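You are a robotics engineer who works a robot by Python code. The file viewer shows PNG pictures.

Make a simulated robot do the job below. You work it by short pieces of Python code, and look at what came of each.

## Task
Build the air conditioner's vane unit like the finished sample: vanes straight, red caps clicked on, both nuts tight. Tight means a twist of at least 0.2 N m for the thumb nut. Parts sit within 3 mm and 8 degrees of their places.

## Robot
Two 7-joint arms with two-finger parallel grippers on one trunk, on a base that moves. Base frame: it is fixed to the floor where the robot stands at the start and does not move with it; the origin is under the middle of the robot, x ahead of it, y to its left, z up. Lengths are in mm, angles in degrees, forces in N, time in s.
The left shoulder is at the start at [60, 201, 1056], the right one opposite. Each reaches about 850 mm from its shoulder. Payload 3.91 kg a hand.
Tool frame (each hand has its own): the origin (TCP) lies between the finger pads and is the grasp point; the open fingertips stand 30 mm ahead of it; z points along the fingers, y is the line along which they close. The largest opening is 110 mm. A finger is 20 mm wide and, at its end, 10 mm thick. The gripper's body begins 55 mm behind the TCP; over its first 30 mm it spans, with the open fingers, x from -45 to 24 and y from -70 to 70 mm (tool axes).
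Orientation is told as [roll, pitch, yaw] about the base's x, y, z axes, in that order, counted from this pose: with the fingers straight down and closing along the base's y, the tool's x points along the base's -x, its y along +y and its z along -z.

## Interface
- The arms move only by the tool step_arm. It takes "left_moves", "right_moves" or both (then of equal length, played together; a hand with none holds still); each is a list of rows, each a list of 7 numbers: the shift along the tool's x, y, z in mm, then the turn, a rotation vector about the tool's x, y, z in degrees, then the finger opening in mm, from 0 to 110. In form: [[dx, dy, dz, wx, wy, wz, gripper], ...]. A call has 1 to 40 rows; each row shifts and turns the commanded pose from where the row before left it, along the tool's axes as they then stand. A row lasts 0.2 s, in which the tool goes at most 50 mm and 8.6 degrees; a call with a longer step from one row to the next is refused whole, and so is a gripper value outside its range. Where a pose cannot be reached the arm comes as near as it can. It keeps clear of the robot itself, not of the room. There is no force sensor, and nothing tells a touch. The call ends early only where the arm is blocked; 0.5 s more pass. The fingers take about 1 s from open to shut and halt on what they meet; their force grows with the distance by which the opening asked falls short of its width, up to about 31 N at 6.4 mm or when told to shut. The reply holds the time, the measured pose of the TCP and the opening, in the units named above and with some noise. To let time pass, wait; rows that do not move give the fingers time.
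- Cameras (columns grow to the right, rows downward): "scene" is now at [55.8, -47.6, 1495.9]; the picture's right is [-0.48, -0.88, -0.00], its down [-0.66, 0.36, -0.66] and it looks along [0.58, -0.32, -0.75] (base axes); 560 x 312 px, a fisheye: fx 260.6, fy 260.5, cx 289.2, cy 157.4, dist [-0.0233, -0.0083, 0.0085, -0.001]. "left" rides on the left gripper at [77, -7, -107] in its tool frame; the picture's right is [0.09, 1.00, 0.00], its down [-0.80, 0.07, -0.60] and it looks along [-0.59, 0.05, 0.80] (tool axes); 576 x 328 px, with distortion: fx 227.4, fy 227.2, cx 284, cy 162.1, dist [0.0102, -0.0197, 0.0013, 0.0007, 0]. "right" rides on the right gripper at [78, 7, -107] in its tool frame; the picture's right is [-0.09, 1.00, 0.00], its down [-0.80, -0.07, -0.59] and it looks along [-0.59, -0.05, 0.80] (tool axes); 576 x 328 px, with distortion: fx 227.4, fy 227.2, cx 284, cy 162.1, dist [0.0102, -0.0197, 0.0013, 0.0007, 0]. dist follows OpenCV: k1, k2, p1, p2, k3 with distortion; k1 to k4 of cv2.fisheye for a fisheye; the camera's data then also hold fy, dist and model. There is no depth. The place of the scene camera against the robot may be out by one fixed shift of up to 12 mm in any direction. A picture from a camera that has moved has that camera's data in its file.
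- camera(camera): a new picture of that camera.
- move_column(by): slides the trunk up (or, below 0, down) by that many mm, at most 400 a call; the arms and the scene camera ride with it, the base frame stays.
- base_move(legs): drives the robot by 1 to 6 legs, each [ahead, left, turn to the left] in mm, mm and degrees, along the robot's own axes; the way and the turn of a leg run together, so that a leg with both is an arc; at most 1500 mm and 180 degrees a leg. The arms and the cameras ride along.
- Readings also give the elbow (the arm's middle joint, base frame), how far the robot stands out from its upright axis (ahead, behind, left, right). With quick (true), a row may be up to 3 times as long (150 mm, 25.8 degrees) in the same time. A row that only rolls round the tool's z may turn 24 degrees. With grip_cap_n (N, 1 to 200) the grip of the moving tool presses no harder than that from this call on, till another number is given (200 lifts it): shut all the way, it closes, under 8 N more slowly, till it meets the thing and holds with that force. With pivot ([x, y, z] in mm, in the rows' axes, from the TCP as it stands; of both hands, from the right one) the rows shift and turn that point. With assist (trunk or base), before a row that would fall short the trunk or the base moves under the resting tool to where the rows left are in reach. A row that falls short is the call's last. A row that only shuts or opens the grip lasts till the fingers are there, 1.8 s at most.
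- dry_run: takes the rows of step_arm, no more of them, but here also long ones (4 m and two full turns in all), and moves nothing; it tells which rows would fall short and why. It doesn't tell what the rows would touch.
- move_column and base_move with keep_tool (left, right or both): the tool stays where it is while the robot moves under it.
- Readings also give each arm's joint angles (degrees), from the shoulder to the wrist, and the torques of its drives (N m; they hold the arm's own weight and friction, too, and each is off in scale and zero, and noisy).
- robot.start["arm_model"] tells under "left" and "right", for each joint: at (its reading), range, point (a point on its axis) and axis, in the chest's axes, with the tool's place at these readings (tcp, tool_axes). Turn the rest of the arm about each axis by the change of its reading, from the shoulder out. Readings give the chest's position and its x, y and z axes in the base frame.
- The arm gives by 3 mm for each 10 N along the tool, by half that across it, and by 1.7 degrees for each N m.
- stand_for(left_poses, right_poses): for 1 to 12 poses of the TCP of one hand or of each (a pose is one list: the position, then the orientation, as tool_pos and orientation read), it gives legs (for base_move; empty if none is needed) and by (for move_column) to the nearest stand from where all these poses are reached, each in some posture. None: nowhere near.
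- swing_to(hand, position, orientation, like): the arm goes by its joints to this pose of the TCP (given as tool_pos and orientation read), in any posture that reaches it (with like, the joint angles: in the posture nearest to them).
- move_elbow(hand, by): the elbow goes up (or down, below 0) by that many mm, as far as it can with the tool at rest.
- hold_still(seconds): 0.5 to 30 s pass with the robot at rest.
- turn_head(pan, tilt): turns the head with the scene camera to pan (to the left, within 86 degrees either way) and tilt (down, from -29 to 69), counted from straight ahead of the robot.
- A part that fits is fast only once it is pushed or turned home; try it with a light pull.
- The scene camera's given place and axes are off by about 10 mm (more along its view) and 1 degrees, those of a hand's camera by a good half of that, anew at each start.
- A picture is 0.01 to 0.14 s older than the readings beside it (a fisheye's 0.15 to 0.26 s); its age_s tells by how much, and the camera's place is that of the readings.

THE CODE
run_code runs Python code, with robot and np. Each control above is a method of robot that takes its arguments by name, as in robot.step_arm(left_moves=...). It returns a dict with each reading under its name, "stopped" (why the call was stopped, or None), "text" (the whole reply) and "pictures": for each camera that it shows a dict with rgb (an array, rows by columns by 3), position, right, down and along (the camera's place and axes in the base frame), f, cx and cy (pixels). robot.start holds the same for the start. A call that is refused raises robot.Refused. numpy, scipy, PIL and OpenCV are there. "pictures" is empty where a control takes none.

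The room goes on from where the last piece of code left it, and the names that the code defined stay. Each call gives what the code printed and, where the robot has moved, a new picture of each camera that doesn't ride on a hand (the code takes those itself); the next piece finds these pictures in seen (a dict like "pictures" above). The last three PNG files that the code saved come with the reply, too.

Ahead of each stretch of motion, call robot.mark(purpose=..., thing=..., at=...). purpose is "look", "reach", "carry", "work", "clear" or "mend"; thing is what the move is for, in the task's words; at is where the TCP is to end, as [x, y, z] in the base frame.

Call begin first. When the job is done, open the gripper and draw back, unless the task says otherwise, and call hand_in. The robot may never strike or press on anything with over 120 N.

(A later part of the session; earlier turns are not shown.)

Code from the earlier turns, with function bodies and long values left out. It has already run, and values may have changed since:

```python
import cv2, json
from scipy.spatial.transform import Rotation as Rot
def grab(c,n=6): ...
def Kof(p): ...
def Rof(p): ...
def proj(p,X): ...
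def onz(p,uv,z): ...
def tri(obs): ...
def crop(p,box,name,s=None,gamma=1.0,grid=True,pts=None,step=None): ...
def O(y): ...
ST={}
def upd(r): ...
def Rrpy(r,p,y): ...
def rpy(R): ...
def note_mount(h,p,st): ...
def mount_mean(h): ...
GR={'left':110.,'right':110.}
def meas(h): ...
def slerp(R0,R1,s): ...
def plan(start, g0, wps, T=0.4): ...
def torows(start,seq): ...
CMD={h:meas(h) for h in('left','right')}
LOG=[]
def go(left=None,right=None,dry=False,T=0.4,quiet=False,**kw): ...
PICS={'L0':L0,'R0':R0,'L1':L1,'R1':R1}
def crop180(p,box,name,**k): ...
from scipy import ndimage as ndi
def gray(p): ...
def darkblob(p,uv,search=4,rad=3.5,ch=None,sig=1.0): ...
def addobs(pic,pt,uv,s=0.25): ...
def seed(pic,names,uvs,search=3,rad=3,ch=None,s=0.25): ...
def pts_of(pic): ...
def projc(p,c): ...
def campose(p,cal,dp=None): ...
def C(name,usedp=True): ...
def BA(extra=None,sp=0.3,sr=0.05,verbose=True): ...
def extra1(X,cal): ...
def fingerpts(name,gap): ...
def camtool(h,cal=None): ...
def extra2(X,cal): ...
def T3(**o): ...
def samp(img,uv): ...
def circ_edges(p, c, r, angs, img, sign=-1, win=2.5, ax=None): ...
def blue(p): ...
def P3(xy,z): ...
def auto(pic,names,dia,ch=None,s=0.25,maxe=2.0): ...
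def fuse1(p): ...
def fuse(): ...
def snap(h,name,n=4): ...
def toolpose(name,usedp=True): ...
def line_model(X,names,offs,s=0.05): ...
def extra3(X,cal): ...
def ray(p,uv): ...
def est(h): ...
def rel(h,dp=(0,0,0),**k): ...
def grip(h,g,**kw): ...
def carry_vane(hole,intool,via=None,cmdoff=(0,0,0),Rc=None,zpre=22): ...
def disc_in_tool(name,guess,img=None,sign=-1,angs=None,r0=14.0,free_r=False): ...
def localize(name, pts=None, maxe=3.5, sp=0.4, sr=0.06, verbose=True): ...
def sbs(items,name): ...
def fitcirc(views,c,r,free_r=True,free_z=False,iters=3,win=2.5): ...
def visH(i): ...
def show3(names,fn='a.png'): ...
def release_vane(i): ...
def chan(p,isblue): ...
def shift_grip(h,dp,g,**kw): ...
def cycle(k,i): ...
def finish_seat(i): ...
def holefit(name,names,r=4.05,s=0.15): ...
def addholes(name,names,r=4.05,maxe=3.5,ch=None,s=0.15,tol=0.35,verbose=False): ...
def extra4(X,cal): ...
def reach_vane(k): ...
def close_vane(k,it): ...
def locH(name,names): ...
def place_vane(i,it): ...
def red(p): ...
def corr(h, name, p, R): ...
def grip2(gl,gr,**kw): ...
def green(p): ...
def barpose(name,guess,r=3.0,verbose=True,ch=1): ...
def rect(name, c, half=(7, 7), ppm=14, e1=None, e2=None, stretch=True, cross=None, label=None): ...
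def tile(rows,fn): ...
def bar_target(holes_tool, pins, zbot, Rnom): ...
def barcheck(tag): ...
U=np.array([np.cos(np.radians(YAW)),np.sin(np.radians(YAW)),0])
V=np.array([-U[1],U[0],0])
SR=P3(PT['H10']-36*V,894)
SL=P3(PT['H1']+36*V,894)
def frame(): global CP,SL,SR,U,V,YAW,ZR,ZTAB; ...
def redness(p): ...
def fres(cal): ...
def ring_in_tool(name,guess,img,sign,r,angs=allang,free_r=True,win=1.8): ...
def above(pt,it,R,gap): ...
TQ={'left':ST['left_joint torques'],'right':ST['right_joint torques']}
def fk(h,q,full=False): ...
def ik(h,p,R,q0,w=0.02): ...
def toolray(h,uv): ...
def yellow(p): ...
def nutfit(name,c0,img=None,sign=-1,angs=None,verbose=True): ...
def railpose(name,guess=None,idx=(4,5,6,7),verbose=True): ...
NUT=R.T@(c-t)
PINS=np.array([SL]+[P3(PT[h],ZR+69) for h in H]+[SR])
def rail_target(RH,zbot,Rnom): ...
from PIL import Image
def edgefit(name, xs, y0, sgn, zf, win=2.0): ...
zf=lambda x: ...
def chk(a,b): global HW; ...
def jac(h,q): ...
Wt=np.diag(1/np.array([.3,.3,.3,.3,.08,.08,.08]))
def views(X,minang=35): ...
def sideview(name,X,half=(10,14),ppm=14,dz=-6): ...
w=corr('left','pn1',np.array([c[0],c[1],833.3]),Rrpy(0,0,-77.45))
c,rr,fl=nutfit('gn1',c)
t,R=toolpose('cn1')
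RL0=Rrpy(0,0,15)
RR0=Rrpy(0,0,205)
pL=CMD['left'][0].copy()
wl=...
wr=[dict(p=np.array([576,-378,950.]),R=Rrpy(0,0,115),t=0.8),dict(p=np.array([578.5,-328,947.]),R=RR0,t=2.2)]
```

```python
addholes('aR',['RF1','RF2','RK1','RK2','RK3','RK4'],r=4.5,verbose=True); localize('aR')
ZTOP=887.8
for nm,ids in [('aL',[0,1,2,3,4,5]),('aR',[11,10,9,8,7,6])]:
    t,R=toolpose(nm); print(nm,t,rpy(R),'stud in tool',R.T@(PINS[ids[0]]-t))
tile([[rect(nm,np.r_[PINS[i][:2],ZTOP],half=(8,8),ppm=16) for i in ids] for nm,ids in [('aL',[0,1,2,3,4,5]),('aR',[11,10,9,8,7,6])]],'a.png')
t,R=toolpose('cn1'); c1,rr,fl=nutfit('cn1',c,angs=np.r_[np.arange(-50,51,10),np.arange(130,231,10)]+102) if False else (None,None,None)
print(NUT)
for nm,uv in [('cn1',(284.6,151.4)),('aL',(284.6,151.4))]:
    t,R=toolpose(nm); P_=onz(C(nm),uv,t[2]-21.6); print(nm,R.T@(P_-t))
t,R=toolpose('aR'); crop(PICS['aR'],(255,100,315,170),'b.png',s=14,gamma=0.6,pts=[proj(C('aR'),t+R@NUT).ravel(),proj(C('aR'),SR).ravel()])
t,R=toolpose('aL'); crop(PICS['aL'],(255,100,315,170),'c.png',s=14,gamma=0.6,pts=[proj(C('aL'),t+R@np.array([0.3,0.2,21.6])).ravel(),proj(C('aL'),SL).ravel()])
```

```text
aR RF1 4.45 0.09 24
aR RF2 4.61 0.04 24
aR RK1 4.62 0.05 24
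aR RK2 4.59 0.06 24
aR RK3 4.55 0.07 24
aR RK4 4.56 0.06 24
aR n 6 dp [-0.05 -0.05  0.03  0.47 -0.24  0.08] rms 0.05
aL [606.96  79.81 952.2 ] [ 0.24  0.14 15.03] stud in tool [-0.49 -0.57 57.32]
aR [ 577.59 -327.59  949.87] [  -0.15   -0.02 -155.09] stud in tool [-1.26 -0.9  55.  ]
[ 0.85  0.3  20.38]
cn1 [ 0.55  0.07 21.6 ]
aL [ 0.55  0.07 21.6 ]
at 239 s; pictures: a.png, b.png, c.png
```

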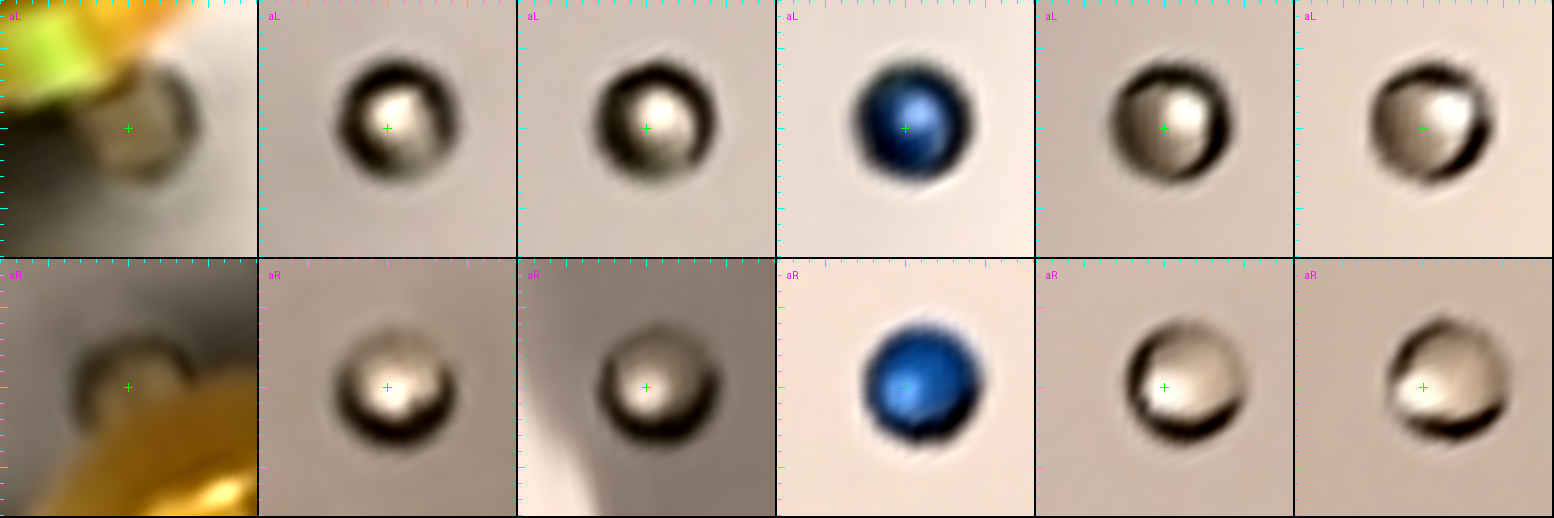

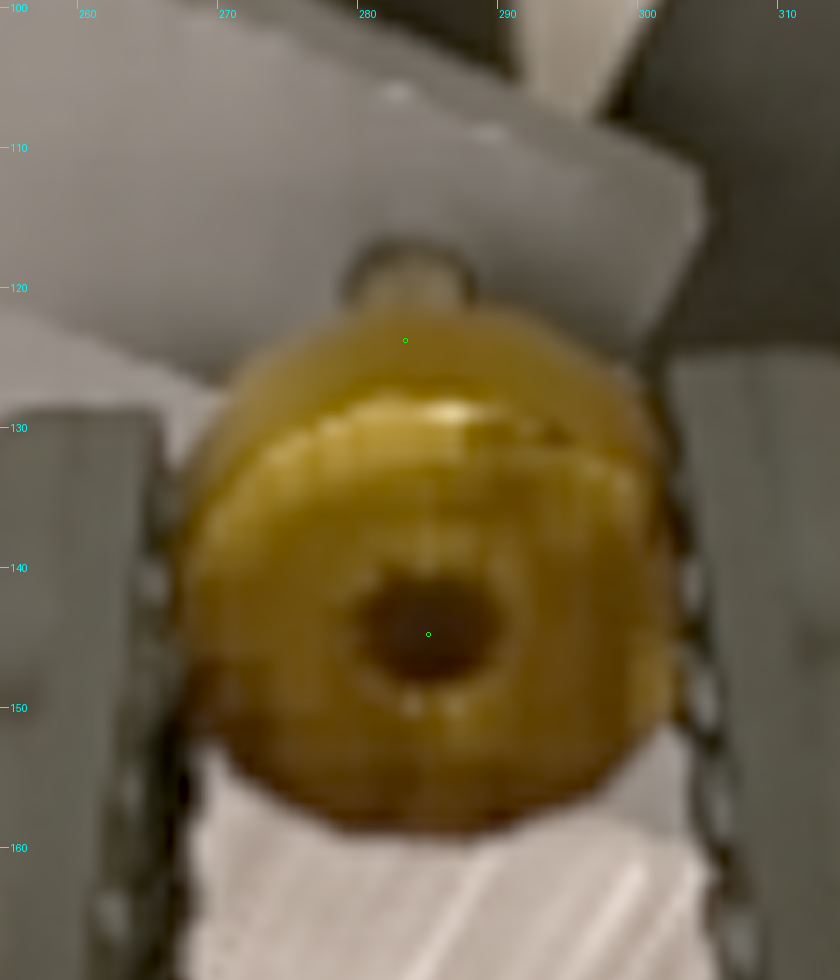

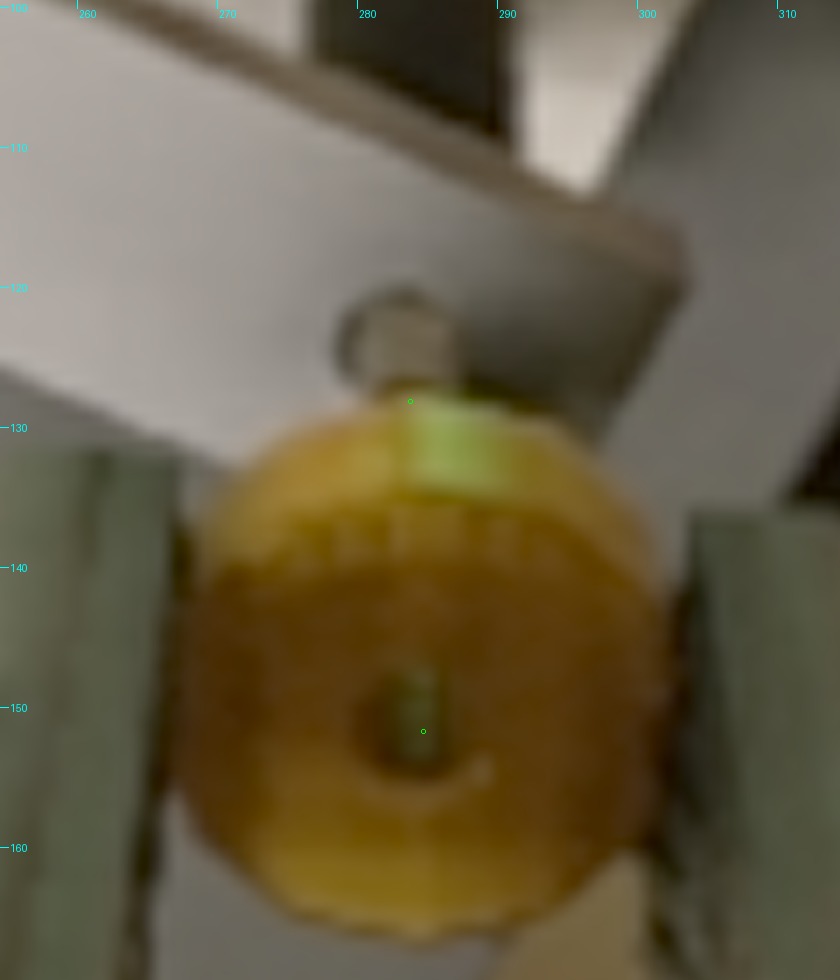

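```python
NUTS={'left':np.array([0.55,0.07,21.6]),'right':np.array([0.85,0.3,20.38])}
STUD={'left':SL.copy(),'right':SR-0.3*V}
def planeimg(name,X,half=9,ppm=8):
    a=np.arange(-half,half,1/ppm)
    G_=X+a[None,:,None]*(-V)+(-a)[:,None,None]*U
    uv=proj(C(name),G_.reshape(-1,3)).reshape(len(a),len(a),2).astype(np.float32)
    im=cv2.remap(PICS[name]['rgb'].mean(2).astype(np.float32),uv[...,0],uv[...,1],cv2.INTER_CUBIC)
    return im
def holecen(name,X):
    return fitcirc([name],X,3.7) 
def regshift(A_,B_,X,half=7,ppm=8):
    a=planeimg(A_,X,half,ppm); b=planeimg(B_,X,half+3,ppm)
    f=lambda im:(lambda l: l-ndi.gaussian_filter(l,12))(np.log(im.clip(5))).astype(np.float32)
    m=cv2.matchTemplate(f(b),f(a),cv2.TM_CCOEFF_NORMED); j,i=np.unravel_index(m.argmax(),m.shape)
    d=((i-3*ppm)*(-V)+(j-3*ppm)*(-U))/ppm
    return d,m.max()
def nut_target(h,zbot,Rn):
    return np.r_[STUD[h][:2],zbot]-Rn@(NUTS[h]+np.array([0,0,13.]))
wl=corr('left','aL',nut_target('left',897.2,RL0),RL0); wr=corr('right','aR',nut_target('right',897.2,RR0),RR0)
print(wl,wr)
r=go(left=[dict(wl,t=0.8)],right=[dict(wr,t=0.8)])
snap('left','bL'); snap('right','bR')
def nutoff(h,ref,nm,ids):
    t,R=toolpose(nm)
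    ds=[regshift(ref,nm,np.r_[PINS[i][:2],ZTOP]) for i in ids]
    for d,m in ds: print('   shift',d.round(2),round(float(m),2))
    d=ds[0][0]*0.6+ds[1][0]*0.4
    nb=t+R@(NUTS[h]+np.array([0,0,13.]))-d
    print(h,'tool',t.round(2),rpy(R),'nut bottom - stud tip',(nb-STUD[h]).round(2), ST[h+'_joint torques'])
    return nb-STUD[h]
eL=nutoff('left','aL','bL',[1,2,3,4]); eR=nutoff('right','aR','bR',[10,9,8,7])
```

```text
{'p': array([610.47,  77.35, 929.6 ]), 'R': array([[-0.97, -0.26,  0.  ],
       [-0.26,  0.97, -0.  ],
       [-0.  , -0.  , -1.  ]])} {'p': array([ 575.97, -327.98,  927.71]), 'R': array([[ 0.91,  0.42,  0.  ],
       [ 0.42, -0.91, -0.  ],
       [ 0.  ,  0.  , -1.  ]])}
left cmd [610.47  77.35 929.6 ] [-0.24 -0.14 14.97] meas [608.8, 78.8, 931.4] [0.3, 0.1, 14.9] gap 23.1 q [-43.1, 68.6, -95.9, 109.6, -120.3, -69.6, 134.8] t 241.0
right cmd [ 575.97 -327.98  927.71] [   0.15    0.02 -154.91] meas [572.5, -327.4, 929.9] [-0.3, -0.1, -155.2] gap 22.9 q [28.8, 58.3, 70.6, 109.3, -70.6, 82.6, -139.5] t 241.0
   shift [-0.41 -0.47 -0.  ] 0.96
   shift [-0.27 -0.23 -0.  ] 0.97
   shift [-0.38 -0.1  -0.  ] 0.97
   shift [-0.26 -0.11 -0.  ] 0.98
left tool [608.88  79.24 932.11] [ 0.22  0.09 14.92] nut bottom - stud tip [1.22 0.07 2.64] [-5.04, -10.43, -4.61, -3.14, -0.09, 0.07, -0.01]
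   shift [-0.76 -0.07 -0.  ] 0.94
   shift [-0.76 -0.07 -0.  ] 0.96
   shift [-0.75  0.06 -0.  ] 0.99
   shift [-0.74  0.18  0.  ] 0.97
right tool [ 573.25 -327.4   929.98] [  -0.25   -0.01 -155.22] nut bottom - stud tip [-1.12  0.36  1.73] [-4.15, -12.32, 6.43, -2.69, 0.03, 0.12, -0.03]
at 241 s; pictures: scene
```

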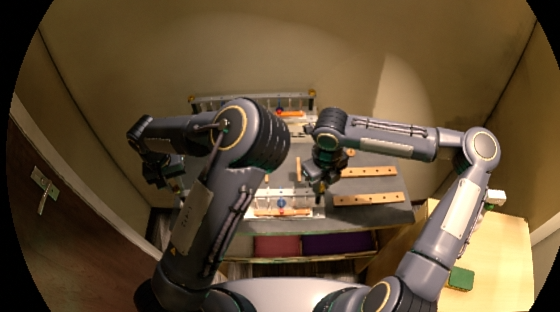

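```python
TQ['L0']=np.array(ST['left_joint torques']); TQ['R0']=np.array(ST['right_joint torques'])
pl0=CMD['left'][0].copy(); pr0=CMD['right'][0].copy()
Rl=Rot.from_euler('xy',[-0.2,-0.08],degrees=True).as_matrix()@CMD['left'][1] if False else CMD['left'][1]
r=go(left=[dict(p=pl0+np.array([-1.1,-0.05,-1.6]),R=CMD['left'][1],t=0.4),dict(p=pl0+np.array([-1.1,-0.05,-5.2]),R=CMD['left'][1],t=0.4)],
     right=[dict(p=pr0+np.array([1.05,-0.35,-0.8]),R=CMD['right'][1],t=0.4),dict(p=pr0+np.array([1.05,-0.35,-4.3]),R=CMD['right'][1],t=0.4)])
snap('left','cL'); snap('right','cR')
eL=nutoff('left','aL','cL',[1,2,3,4]); eR=nutoff('right','aR','cR',[10,9,8,7])
def wrench(h,tq0):
    J=jac(h,ST[h+'_joint angles']); dt=np.array(ST[h+'_joint torques'])-tq0
    return np.linalg.lstsq(Wt@J.T,-Wt@dt,rcond=None)[0].round(2)
print(wrench('left',TQ['L0']),wrench('right',TQ['R0']))
def nutpics(a,b):
    tile([[Image.fromarray((((PICS[n]['rgb'][105:185,235:335]/255).clip(0,1))**0.65*255).astype(np.uint8)).resize((800,640),Image.BICUBIC) for n in (a,b)]],'a.png')
nutpics('cL','cR')
```

```text
left cmd [609.37  77.3  924.4 ] [-0.24 -0.14 14.97] meas [608.2, 79.2, 927.0] [0.3, 0.1, 14.9] gap 23.1 q [-42.9, 68.9, -95.4, 110.0, -119.7, -69.0, 134.4] t 242.3
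right cmd [ 577.02 -328.33  923.41] [   0.15    0.02 -154.91] meas [574.2, -327.8, 926.1] [-0.3, -0.1, -155.2] gap 22.9 q [28.8, 58.7, 70.1, 109.2, -71.1, 82.2, -139.5] t 242.3
   shift [-0.35  0.28  0.  ] 0.97
   shift [-0.47  0.41  0.  ] 0.98
   shift [-0.58  0.55  0.  ] 0.97
   shift [-0.58  0.67  0.  ] 0.97
left tool [607.93  79.36 927.62] [ 0.29  0.09 14.88] nut bottom - stud tip [ 0.3  -0.47 -1.85] [-4.31, -9.99, -4.31, -3.04, -0.02, 0.18, -0.07]
   shift [-0.98 -1.3  -0.  ] 0.92
   shift [-1.11 -1.42 -0.  ] 0.95
   shift [-1.11 -1.42 -0.  ] 0.97
   shift [-1.12 -1.54 -0.  ] 0.96
right tool [ 573.87 -328.46  925.58] [  -0.24   -0.05 -155.18] nut bottom - stud tip [-0.24  0.58 -2.68] [-4.22, -11.63, 6.12, -2.61, -0.04, 0.01, -0.05]
[-1.13 -1.58  2.73  0.26 -0.1   0.05] [-0.84 -1.12  2.08  0.15 -0.07 -0.02]
at 242 s; pictures: scene, a.png
```

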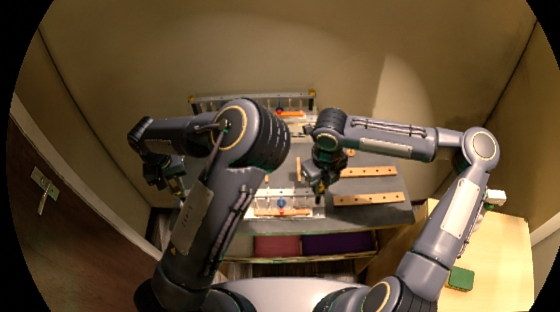

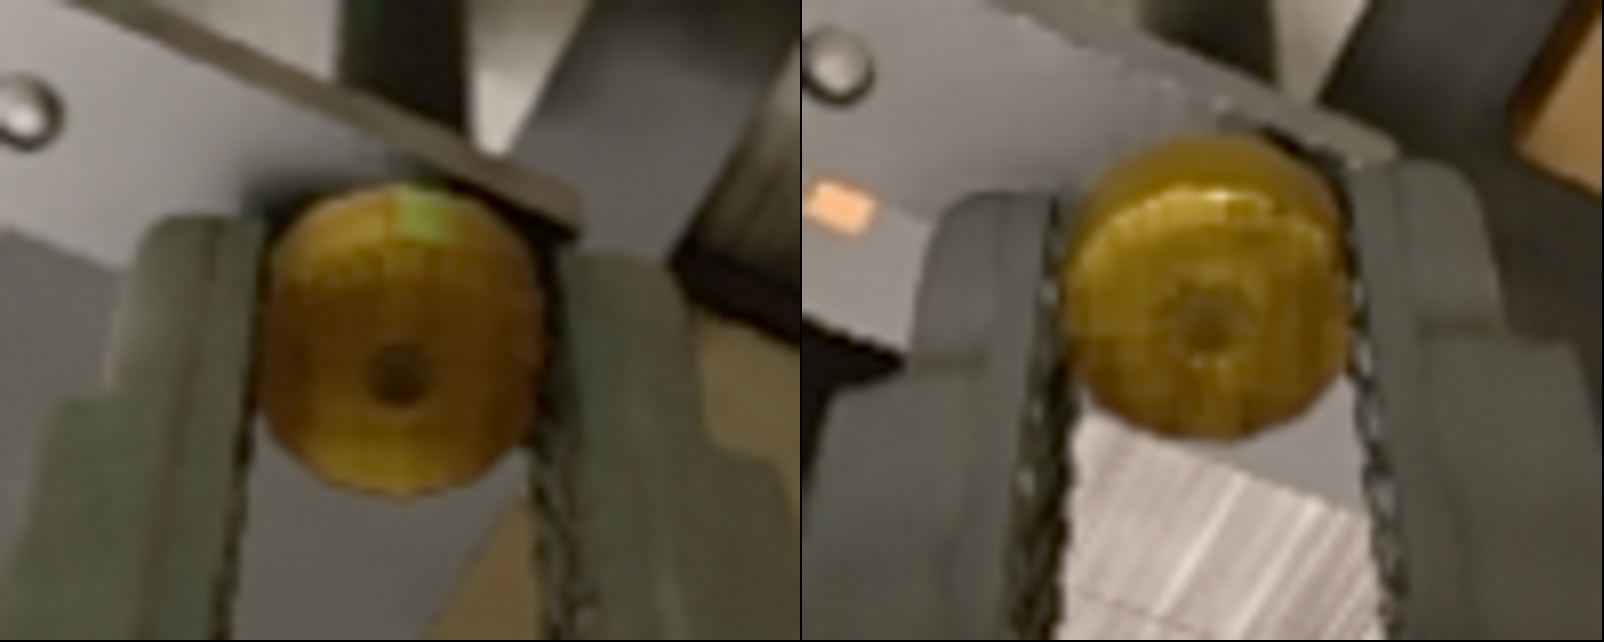

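```python
def rollrows(h,steps):
    # steps: (deg clockwise, dz down); turn about the nut's own axis
    p,R=CMD[h]; p=p.copy(); R=R.copy(); rows=[]
    for a,dz in steps:
        Ra=Rot.from_euler('z',a,degrees=True).as_matrix()
        n=np.r_[NUTS[h][:2],0]; d=n-Ra@n+np.array([0,0,dz])
        rows.append([*map(float,d),0.,0.,float(a),float(GR[h])]); p=p+R@d; R=R@Ra
    return rows,(p,R)
def roll(left=None,right=None,**kw):
    a={}; new={}
    n=max(len(s) for s in (left,right) if s is not None)
    for h,s in (('left',left),('right',right)):
        if s is not None:
            s=list(s)+[(0,0)]*(n-len(s))
            a[h+'_moves'],new[h]=rollrows(h,s)
    r=robot.step_arm(**a,**kw); upd(r); CMD.update(new)
    print('stopped',r['stopped'],'t',r['time'])
    for h in new:
        print(h,'cmd',CMD[h][0].round(2),rpy(CMD[h][1]),'meas',ST[h+'_tool_pos'],ST[h+'_orientation'],'gap',ST[h+'_finger_gap'],'q7',ST[h+'_joint angles'][6],'tq',ST[h+'_joint torques'])
    return r
print(LOG[-1])
robot.mark(purpose='work',thing='thumb nuts',at=[607.4,79.6,923])
st_=[(0,1.2)]+[(8.2,0.05)]*11
r=roll(left=st_,right=st_)
print(r['text'][:1500])
snap('left','dL'); snap('right','dR')
print(wrench('left',TQ['L0']),wrench('right',TQ['R0']))
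for h,n in (('left','dL'),('right','dR')):
    t,R=toolpose(n); print(h,t,rpy(R),(t+R@(NUTS[h]+np.array([0,0,13.]))-STUD[h]).round(2))
nutpics('dL','dR')
```

```text
{'stopped': None, 'time': 242.3, 'left_tool_pos': [608.2, 79.2, 927.0], 'left_orientation': [0.3, 0.1, 14.9], 'left_finger_gap': 23.1, 'left_joint angles': [-42.9, 68.9, -95.4, 110.0, -119.7, -69.0, 134.4], 'left_joint torques': [-4.31, -9.99, -4.31, -3.04, -0.02, 0.18, -0.07], 'left_elbow': [461.2, -174.2, 1243.1], 'right_tool_pos': [574.2, -327.8, 926.1], 'right_orientation': [-0.3, -0.1, -155.2], 'right_finger_gap': 22.9, 'right_joint angles': [28.8, 58.7, 70.1, 109.2, -71.1, 82.2, -139.5], 'right_joint torques': [-4.22, -11.63, 6.12, -2.61, -0.04, 0.01, -0.05], 'right_elbow': [443.6, -610.5, 1172.2], 'trunk travel left (down, up)': [-500.0, 90.0], 'robot x, y, heading': [167.5, -188.5, -5.2], 'stands out': [514.0, 287.0, 369.0, 464.0], 'chest position': [170.7, -189.1, 1055.0], 'chest axes': [[0.9954, -0.0961, -0.0022], [0.0961, 0.9954, 0.0004], [0.0022, -0.0006, 1.0]], 'head pan, tilt': [-0.1, 52.1], 'arm_model': {'left': {'at': [-46.57, 27.51, -2.11, 84.19, -13.27, 82.85, 47.91], 'range': [[-129.0, 129.0], [-84.0, 118.0], [-147.0, 147.0], [2.0, 152.0], [-164.0, 164.0], [-115.0, 115.0], [-172.0, 172.0]], 'point': [[59.1, 146.9, -151.0], [58.9, 202.2, 0.1], [91.0, 201.2, 96.3], [165.9, 198.8, 320.7], [232.3, 125.2, 308.4], [373.4, -31.0, 282.3], [373.5, -31.1, 212.3]], 'axis': [[-0.001, 0.3436, 0.9391], [0.7264, 0.6456, -0.2355], [-0.3166, 0.0102, -0.9485], [0.7034, 0.6734, -0.2275], [-0.6652, 0.7365, 0.1231], [0.7421, 0.6702, 0.0002], [-0.001, 0.0008, 1.0]], 'slides': [False, False, False, False, False, False, False], 'tcp': [373.6, -31.2, 77.3], 'tool_axes': [[-1.0, 0.0001, -0.001], [0.0001, 1.0, -0.0008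], [0.001, -0.0008, -1.0]]}, 'right': {'at': [52.06, -15.88, 25.58, 98.59, -11.06, 86.64, -27.05], 'range': [[-129.0, 129.0], [-84.0, 118.0], [-147.0, 147.0], [2.0, 152.0], [-164.0, 164.0], [-115.0, 115.0], [-172.0, 172.0]], 'point': [[59.1, -145.5, -150.8], [58.9, -200.6, 0.4], [41.7, -213.4, 99.6], [1.7, -243.3, 330.8], [90.5, -288.6, 325.1], [279.1, -384.9, 312.9], [279.2, -384.9, 242.9]], 'axis': [[0.001, 0.3422, -0.9396], [0.7885, 0.5777, 0.2112], [-0.1693, -0.1263, 0.9775], [0.4559, 0.8692, 0.1913], [0.8893, -0.4537, -0.0575], [0.4545, 0.8908, -0.0002], [0.0009, -0.0007, -1.0]], 'slides': [False, False, False, False, False, False, False], 'tcp': [279.3, -385.0, 107.9], 'tool_axes': [[-1.0, -0.0003, -0.0009], [-0.0003, 1.0, -0.0007], [0.0009, -0.0007, -1.0]]}}, "left joints allow a turn about the tool's z of": [340.0, -40.0], "right joints allow a turn about the tool's z of": [360.0, -30.0]}
stopped None t 245.2
left cmd [608.9   76.67 922.65] [  0.14  -0.24 -75.23] meas [606.2, 79.2, 925.5] [0.2, -0.3, -75.1] gap 23.1 q7 56.2 tq [-4.08, -8.36, -2.67, -3.43, -0.19, 0.17, -0.09]
right cmd [ 577.84 -327.35  921.66] [ -0.02   0.15 114.89] meas [574.7, -327.0, 923.7] [0.1, -0.2, 114.7] gap 22.9 q7 -53.2 tq [-3.98, -12.73, 5.32, -4.75, -0.57, 0.21, 0.0]
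time: 245.2
left_tool_pos: [606.2, 79.2, 925.5]
left_orientation: [0.2, -0.3, -75.1]
left_finger_gap: 23.1
left_joint angles: [-42.4, 52.5, -81.9, 110.4, -135.9, -54.6, 56.2]
left_joint torques: [-4.08, -8.36, -2.67, -3.43, -0.19, 0.17, -0.09]
left_elbow: [433.6, -110.0, 1310.9]
right_tool_pos: [574.7, -327.0, 923.7]
right_orientation: [0.1, -0.2, 114.7]
right_finger_gap: 22.9
right_joint angles: [24.0, 51.1, 60.0, 108.9, -64.4, 73.2, -53.2]
right_joint torques: [-3.98, -12.73, 5.32, -4.75, -0.57, 0.21, 0.0]
right_elbow: [431.6, -589.2, 1221.6]
left joints allow a turn about the tool's z of: [250.0, -130.0]
right joints allow a turn about the tool's z of: [310.0, -120.0]
trunk travel left (down, up): [-500.0, 90.0]
robot x, y, heading: [167.4, -188.5, -5.2]
stands out: [479.0, 287.0, 405.0, 451.0]
chest position: [170.2, -188.8, 1054.8]
chest axes: [[0.9954, -0.096, -0.0017], [0.096, 0.9954, 0.0002], [0.0017, -0.0003, 1.0]]
head pan, tilt: [-0.1, 52.1]
[-7.82 -0.81  9.23  0.05 -1.58  0.09] [-7.74 -0.64  0.74  0.55 -1.06  0.04]
left [606.22  79.05 925.77] [  0.19  -0.22 -75.12] [-1.09 -0.09 -3.71]
right [ 575.21 -326.94  923.52] [  0.13  -0.26 114.66] [-0.8  -0.25 -4.73]
at 245 s; pictures: scene, a.png
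```

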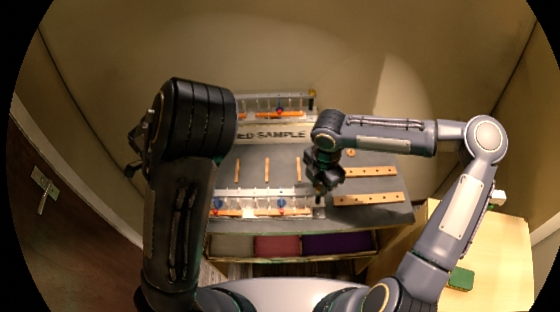

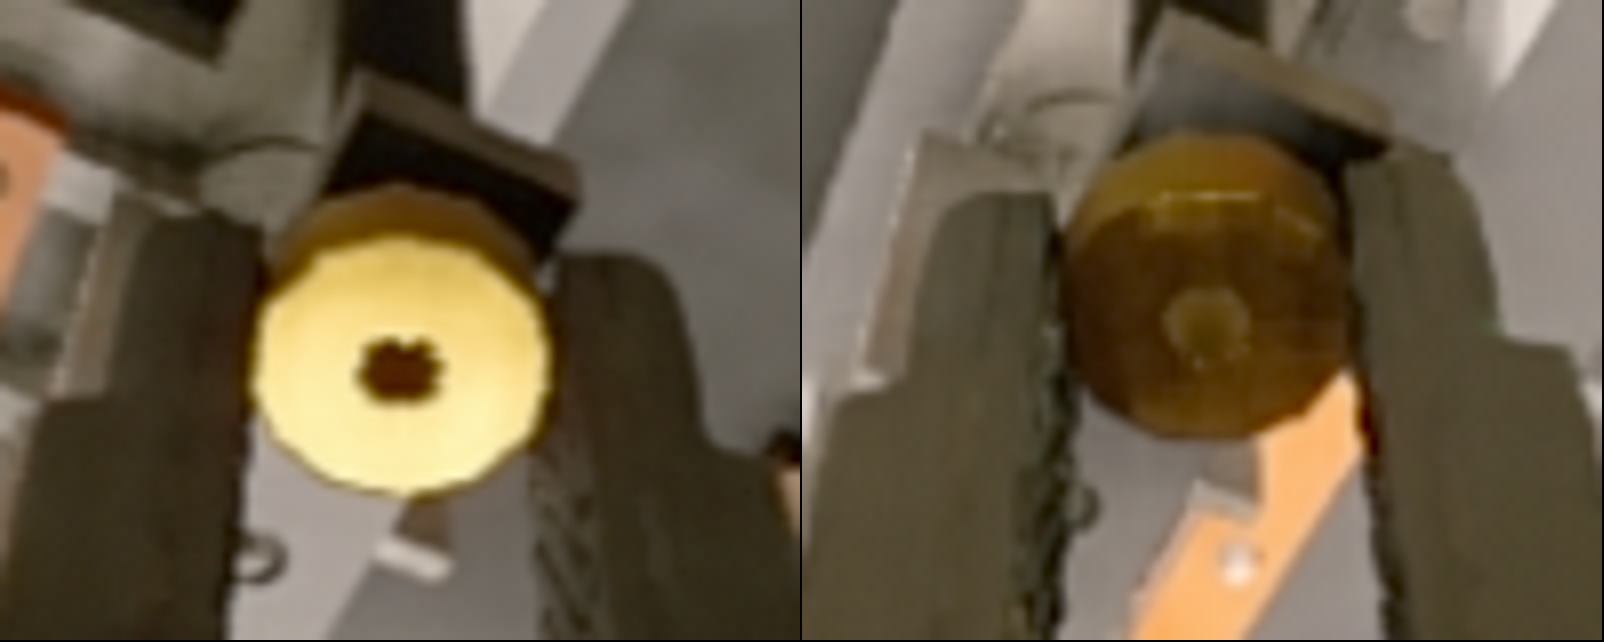

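```python
def nstat(tag):
    for h,s in (('left','L'),('right','R')):
        n=tag+s; snap(h,n); t,R=toolpose(n)
        lag=((rpy(R)[2]-rpy(CMD[h][1])[2]+180)%360)-180
        print(h,'nut-stud',(t+R@(NUTS[h]+np.array([0,0,13.]))-STUD[h]).round(2),'t-cmd',(t-CMD[h][0]).round(2),'lag',round(lag,2),'tq7',ST[h+'_joint torques'][6],'gap',ST[h+'_finger_gap'],ST[h+" joints allow a turn about the tool's z of"])
    nutpics(tag+'L',tag+'R')
r=roll(left=[(8.2,0.17)]*8,right=[(8.2,0.17)]*8)
nstat('e')
```

```text
stopped None t 247.2
left cmd [608.36  76.92 921.29] [   0.27    0.03 -140.83] meas [606.1, 79.7, 924.9] [0.2, 0.1, -141.0] gap 23.1 q7 -3.1 tq [-2.75, -7.18, -2.91, -3.63, -0.45, 0.41, -0.08]
right cmd [ 578.71 -327.8   920.3 ] [-0.15  0.04 49.29] meas [577.1, -327.1, 922.9] [0.3, -0.1, 49.3] gap 22.9 q7 8.0 tq [-2.3, -11.74, 3.25, -4.51, -0.72, 0.27, -0.03]
left nut-stud [-0.75  0.24 -4.86] t-cmd [-2.31  2.7   3.32] lag -0.15 tq7 -0.08 gap 23.1 [180.0, -200.0]
right nut-stud [-0.16  0.24 -5.02] t-cmd [-2.05  0.89  2.93] lag 0.05 tq7 -0.03 gap 22.9 [250.0, -190.0]
at 247 s; pictures: scene, a.png
```

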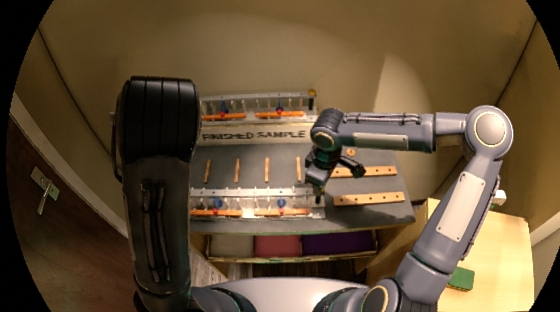

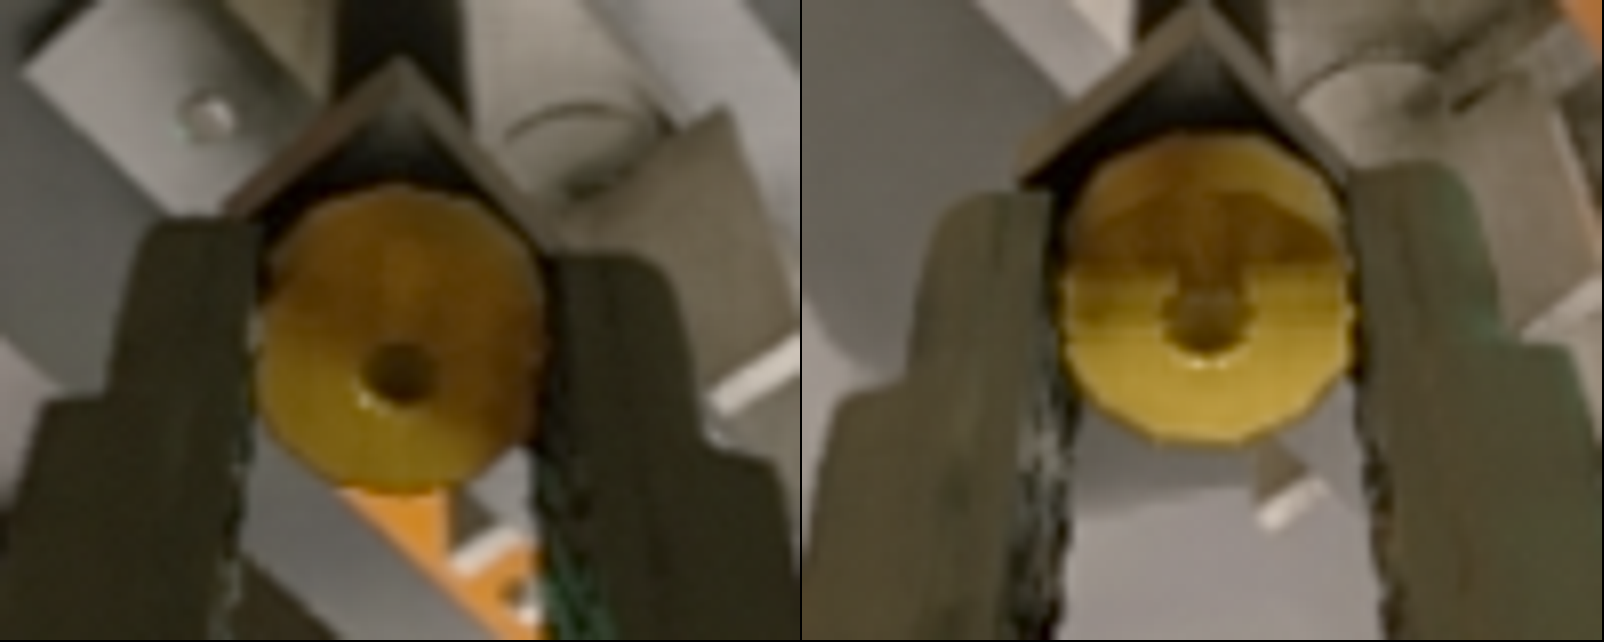

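```python
try:
    r=roll(left=[(15,0.07)]*8,right=[(15,0.07)]*8)
except robot.Refused as e:
    print('refused',e)
    r=roll(left=[(8,0.04)]*15,right=[(8,0.04)]*15)
nstat('f')
```

```text
stopped None t 249.3
left cmd [608.82  77.76 920.73] [-0.16  0.22 99.17] meas [606.0, 81.2, 924.2] [-0.3, -0.1, 99.0] gap 23.1 q7 -121.8 tq [-3.68, -7.14, -1.25, -2.93, -0.14, -0.03, -0.01]
right cmd [ 577.92 -329.15  919.75] [  0.04  -0.15 -70.71] meas [576.8, -327.6, 922.4] [0.1, 0.1, -71.0] gap 22.9 q7 118.2 tq [-2.93, -10.68, 1.9, -4.29, -0.33, 0.52, 0.05]
left nut-stud [-1.33  1.22 -4.9 ] t-cmd [-2.93  3.55  3.84] lag -0.12 tq7 -0.01 gap 23.1 [60.0, -320.0]
right nut-stud [ 0.98  0.31 -5.7 ] t-cmd [-1.04  0.98  2.81] lag -0.26 tq7 0.05 gap 22.9 [130.0, -310.0]
at 249 s; pictures: scene, a.png
```

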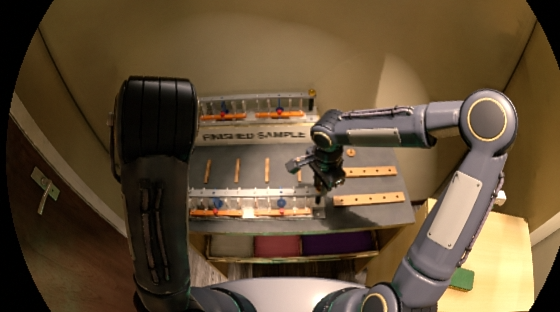

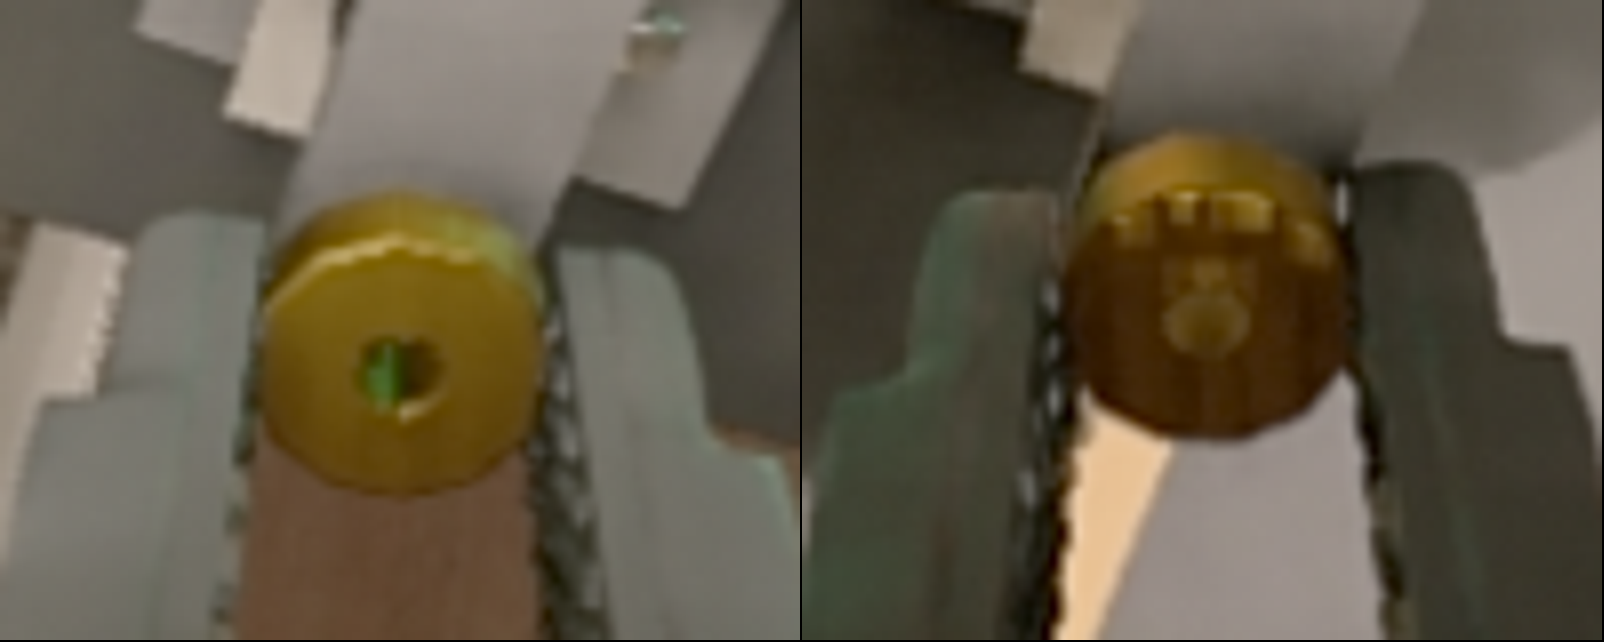

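```python
r=roll(left=[(6,0.02)]*7,right=[(15,0.06)]*7)
nstat('g')
```

```text
stopped None t 251.1
left cmd [609.19  77.63 920.59] [-0.27  0.06 57.17] meas [607.5, 79.9, 923.0] [-0.2, 0.0, 56.8] gap 23.1 q7 -156.8 tq [-2.5, -7.33, -1.6, -3.67, -0.37, 0.13, -0.09]
right cmd [ 577.06 -328.01  919.32] [   0.14    0.07 -175.71] meas [574.2, -328.9, 922.4] [-0.2, -0.1, -175.9] gap 22.9 q7 172.2 tq [-2.78, -7.86, -2.35, -5.66, -0.12, -0.62, -0.01]
left nut-stud [ 0.2  -0.12 -5.74] t-cmd [-1.35  2.34  3.14] lag -0.33 tq7 -0.09 gap 23.1 [20.0, -360.0]
right nut-stud [-0.92 -1.18 -6.06] t-cmd [-2.8  -0.54  2.88] lag -0.2 tq7 -0.01 gap 22.9 [30.0, -360.0]
at 251 s; pictures: scene, a.png
```

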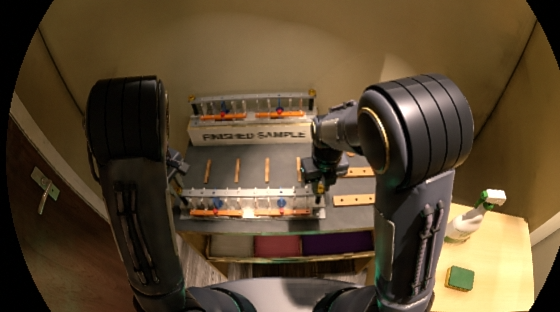

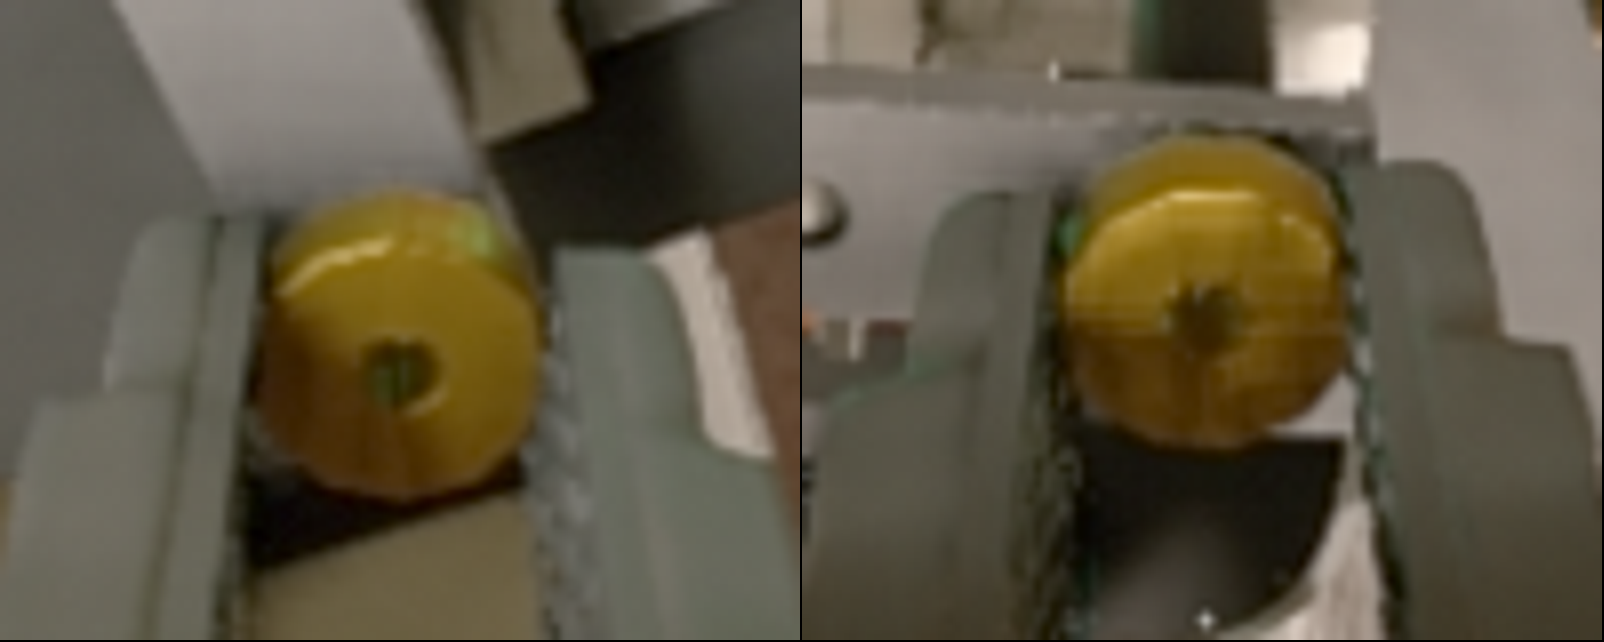

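```python
def unwind(spec,gopen=34,n=16):
    # spec: hand -> (deg back, new cmd position)
    a={}; new={}
    for h,(deg,pn) in spec.items():
        p,R=CMD[h]; p=p.copy(); R=R.copy(); rows=[[0,0,0,0,0,0,gopen]]
        dp=(np.array(pn)-p)/n; Ra=Rot.from_euler('z',-deg/n,degrees=True).as_matrix()
        for i in range(n):
            d=R.T@dp; rows.append([*map(float,d),0,0,-deg/n,gopen]); p=p+dp; R=R@Ra
        a[h+'_moves']=rows; new[h]=(p,R)
    r=robot.step_arm(**a); upd(r); CMD.update(new)
    for h in new: GR[h]=gopen
    print('stopped',r['stopped'],'t',r['time'])
    for h in new:
        print(h,'cmd',CMD[h][0].round(2),rpy(CMD[h][1]),'meas',ST[h+'_tool_pos'],ST[h+'_orientation'],'gap',ST[h+'_finger_gap'],'q',ST[h+'_joint angles'],'tq',ST[h+'_joint torques'])
robot.mark(purpose='work',thing='thumb nuts',at=[607.4,79.6,923])
unwind({'left':(330,[609.4,77.3,920.4]),'right':(360,[578.3,-327.9,919.8])})
nstat('h')
```

```text
stopped None t 255.6
left cmd [609.4  77.3 920.4] [-0.26 -0.09 27.17] meas [607.2, 79.5, 921.8] [-0.1, 0.1, 27.2] gap 34.3 q [-38.2, 88.5, -110.0, 110.4, -103.9, -88.9, 138.0] tq [-4.67, -11.71, -5.04, -1.69, -0.05, 0.19, -0.01]
right cmd [ 578.3 -327.9  919.8] [   0.14    0.07 -175.71] meas [577.6, -328.5, 921.4] [0.1, -0.1, -175.7] gap 34.1 q [6.0, 38.2, 32.3, 108.7, -47.1, 57.2, -134.8] tq [-4.44, -10.8, 3.66, -4.33, 0.01, 0.01, 0.04]
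left nut-stud [-0.4  -0.02 -7.2 ] t-cmd [-1.89  2.48  1.87] lag -0.03 tq7 -0.01 gap 34.3 [350.0, -30.0]
right nut-stud [ 2.01 -1.27 -7.68] t-cmd [-1.12 -0.55  0.78] lag -0.01 tq7 0.04 gap 34.1 [360.0, -50.0]
at 256 s; pictures: scene, a.png
```

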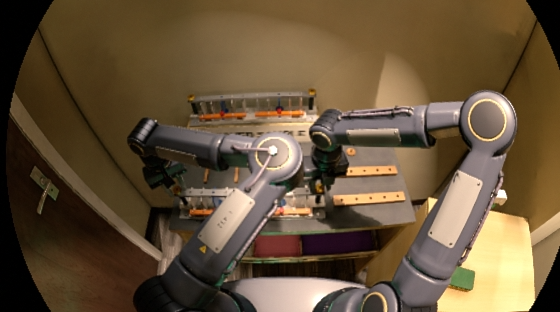

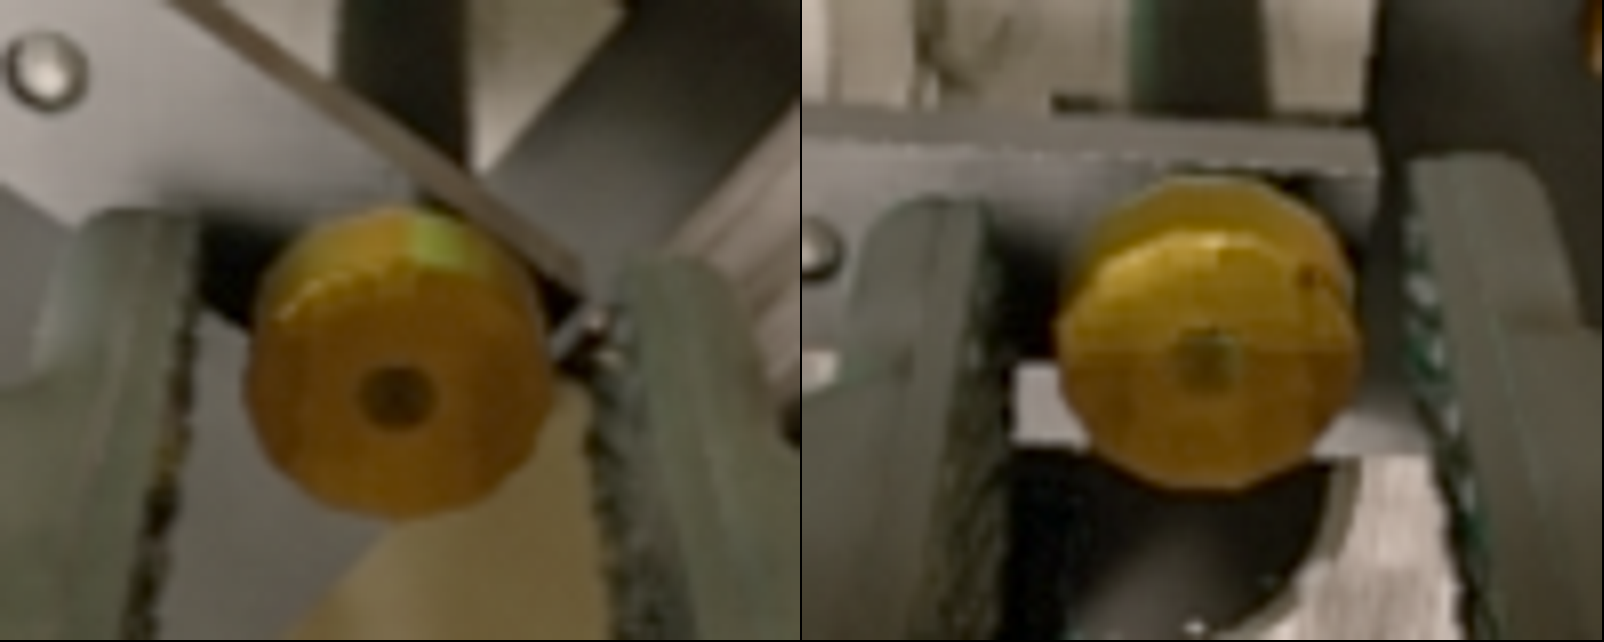

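```python
addholes('hR',['RF1','RF2','RK1','RK2','RK3','RK4'],r=4.5); localize('hR')
for h,nm,ref,ids in [('left','hL','aL',[1,2,3]),('right','hR','aR',[10,9,8])]:
    t,R=toolpose(nm)
    ds=[regshift(ref,nm,np.r_[PINS[i][:2],ZTOP]) for i in ids]; print([(d.round(2),round(float(m),2)) for d,m in ds])
    d=ds[0][0]*0.6+ds[1][0]*0.4
    for z in [900.8,901.8,902.8]:
        c,rr,fl=nutfit(nm,np.r_[STUD[h][:2]+d[:2],z],verbose=False)
        print(h,z,'c-stud',(c-d-STUD[h]).round(2)[:2],'r',round(rr,2),'flats rel tool',round((fl-rpy(R)[2]-90+15)%30-15,1),'in tool',(R.T@(c-t)).round(2))
```

```text
hR n 2 dp [ 0.06 -0.02 -0.01  0.2   1.   -0.23] rms 0.08
[(array([0.15, 0.36, 0.  ]), 0.95), (array([0.15, 0.36, 0.  ]), 0.96), (array([0.04, 0.5 , 0.  ]), 0.93)]
left 900.8 c-stud [0.1 0.4] r 12.53 flats rel tool 9.1 in tool [-0.38  0.46 21.47]
left 901.8 c-stud [-0.44  0.04] r 12.43 flats rel tool 9.1 in tool [ 0.27  0.39 20.47]
left 902.8 c-stud [-1.2   0.19] r 12.75 flats rel tool -6.8 in tool [ 0.87  0.87 19.47]
[(array([-0.13, -0.12, -0.  ]), 0.93), (array([-0.04, -0.5 , -0.  ]), 0.92), (array([-0.14, -0.24, -0.  ]), 0.94)]
right 900.8 c-stud [-1.49  0.15] r 12.86 flats rel tool -9.8 in tool [-3.02  0.04 19.52]
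right 901.8 c-stud [-0.82  0.16] r 12.76 flats rel tool -9.8 in tool [-2.35  0.09 18.52]
right 902.8 c-stud [-0.15  0.16] r 12.66 flats rel tool -9.8 in tool [-1.69  0.13 17.51]
at 256 s; pictures: none, as the robot has not moved
```

```python
pr=CMD['right'][0]+CMD['right'][1]@np.array([-1.4,0.1,-1.0]); pl=CMD['left'][0]+CMD['left'][1]@np.array([-0.1,0.25,0])
r=go(left=[dict(p=pl,R=CMD['left'][1],t=0.2)],right=[dict(p=pr,R=CMD['right'][1],t=0.2)])
grip2(0,0)
NUTS={'left':np.array([0.,0.,20.5]),'right':np.array([-0.2,0.,19.7])}
nstat('i')
Image.open('a.png').save('b.png')
r=roll(left=[(15,0.07)]*8,right=[(15,0.07)]*8)
nstat('j')
```

```text
left cmd [609.37  77.57 920.4 ] [-0.26 -0.09 27.17] meas [608.2, 79.9, 922.9] [-0.1, 0.1, 27.2] gap 34.3 q [-38.1, 88.4, -110.1, 110.4, -104.0, -88.9, 137.9] t 256.5
right cmd [ 576.91 -328.1   920.8 ] [   0.14    0.07 -175.71] meas [575.2, -327.8, 921.2] [0.2, -0.1, -175.8] gap 34.1 q [6.1, 37.8, 32.4, 108.9, -46.9, 57.3, -134.7] t 256.5
gaps 24.5 23.5 None
left nut-stud [ 0.3  -0.39 -5.74] t-cmd [-1.71  1.71  2.24] lag -0.09 tq7 -0.04 gap 24.5 [350.0, -30.0]
right nut-stud [-1.23 -0.28 -5.33] t-cmd [-1.9   0.41  1.44] lag -0.15 tq7 0.02 gap 23.5 [360.0, -50.0]
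stopped None t 259.4
left cmd [609.38  77.57 919.84] [  0.21  -0.18 -92.83] meas [606.6, 78.7, 922.1] [-0.2, -0.2, -92.8] gap 24.4 q7 22.4 tq [-3.19, -10.74, -5.01, -2.44, -0.3, 0.77, -0.06]
right cmd [ 576.62 -328.3   920.24] [-0.13  0.08 64.29] meas [575.1, -327.4, 921.2] [0.0, -0.2, 64.1] gap 23.5 q7 -27.3 tq [-2.82, -9.96, 0.64, -3.85, -0.45, 0.45, 0.06]
left nut-stud [-0.17 -0.39 -6.64] t-cmd [-2.1   1.74  1.89] lag 0.1 tq7 -0.06 gap 24.4 [230.0, -150.0]
right nut-stud [-0.24  0.04 -5.18] t-cmd [-1.06  0.54  2.15] lag -0.2 tq7 0.06 gap 23.5 [250.0, -170.0]
at 259 s; pictures: scene, b.png, a.png
```

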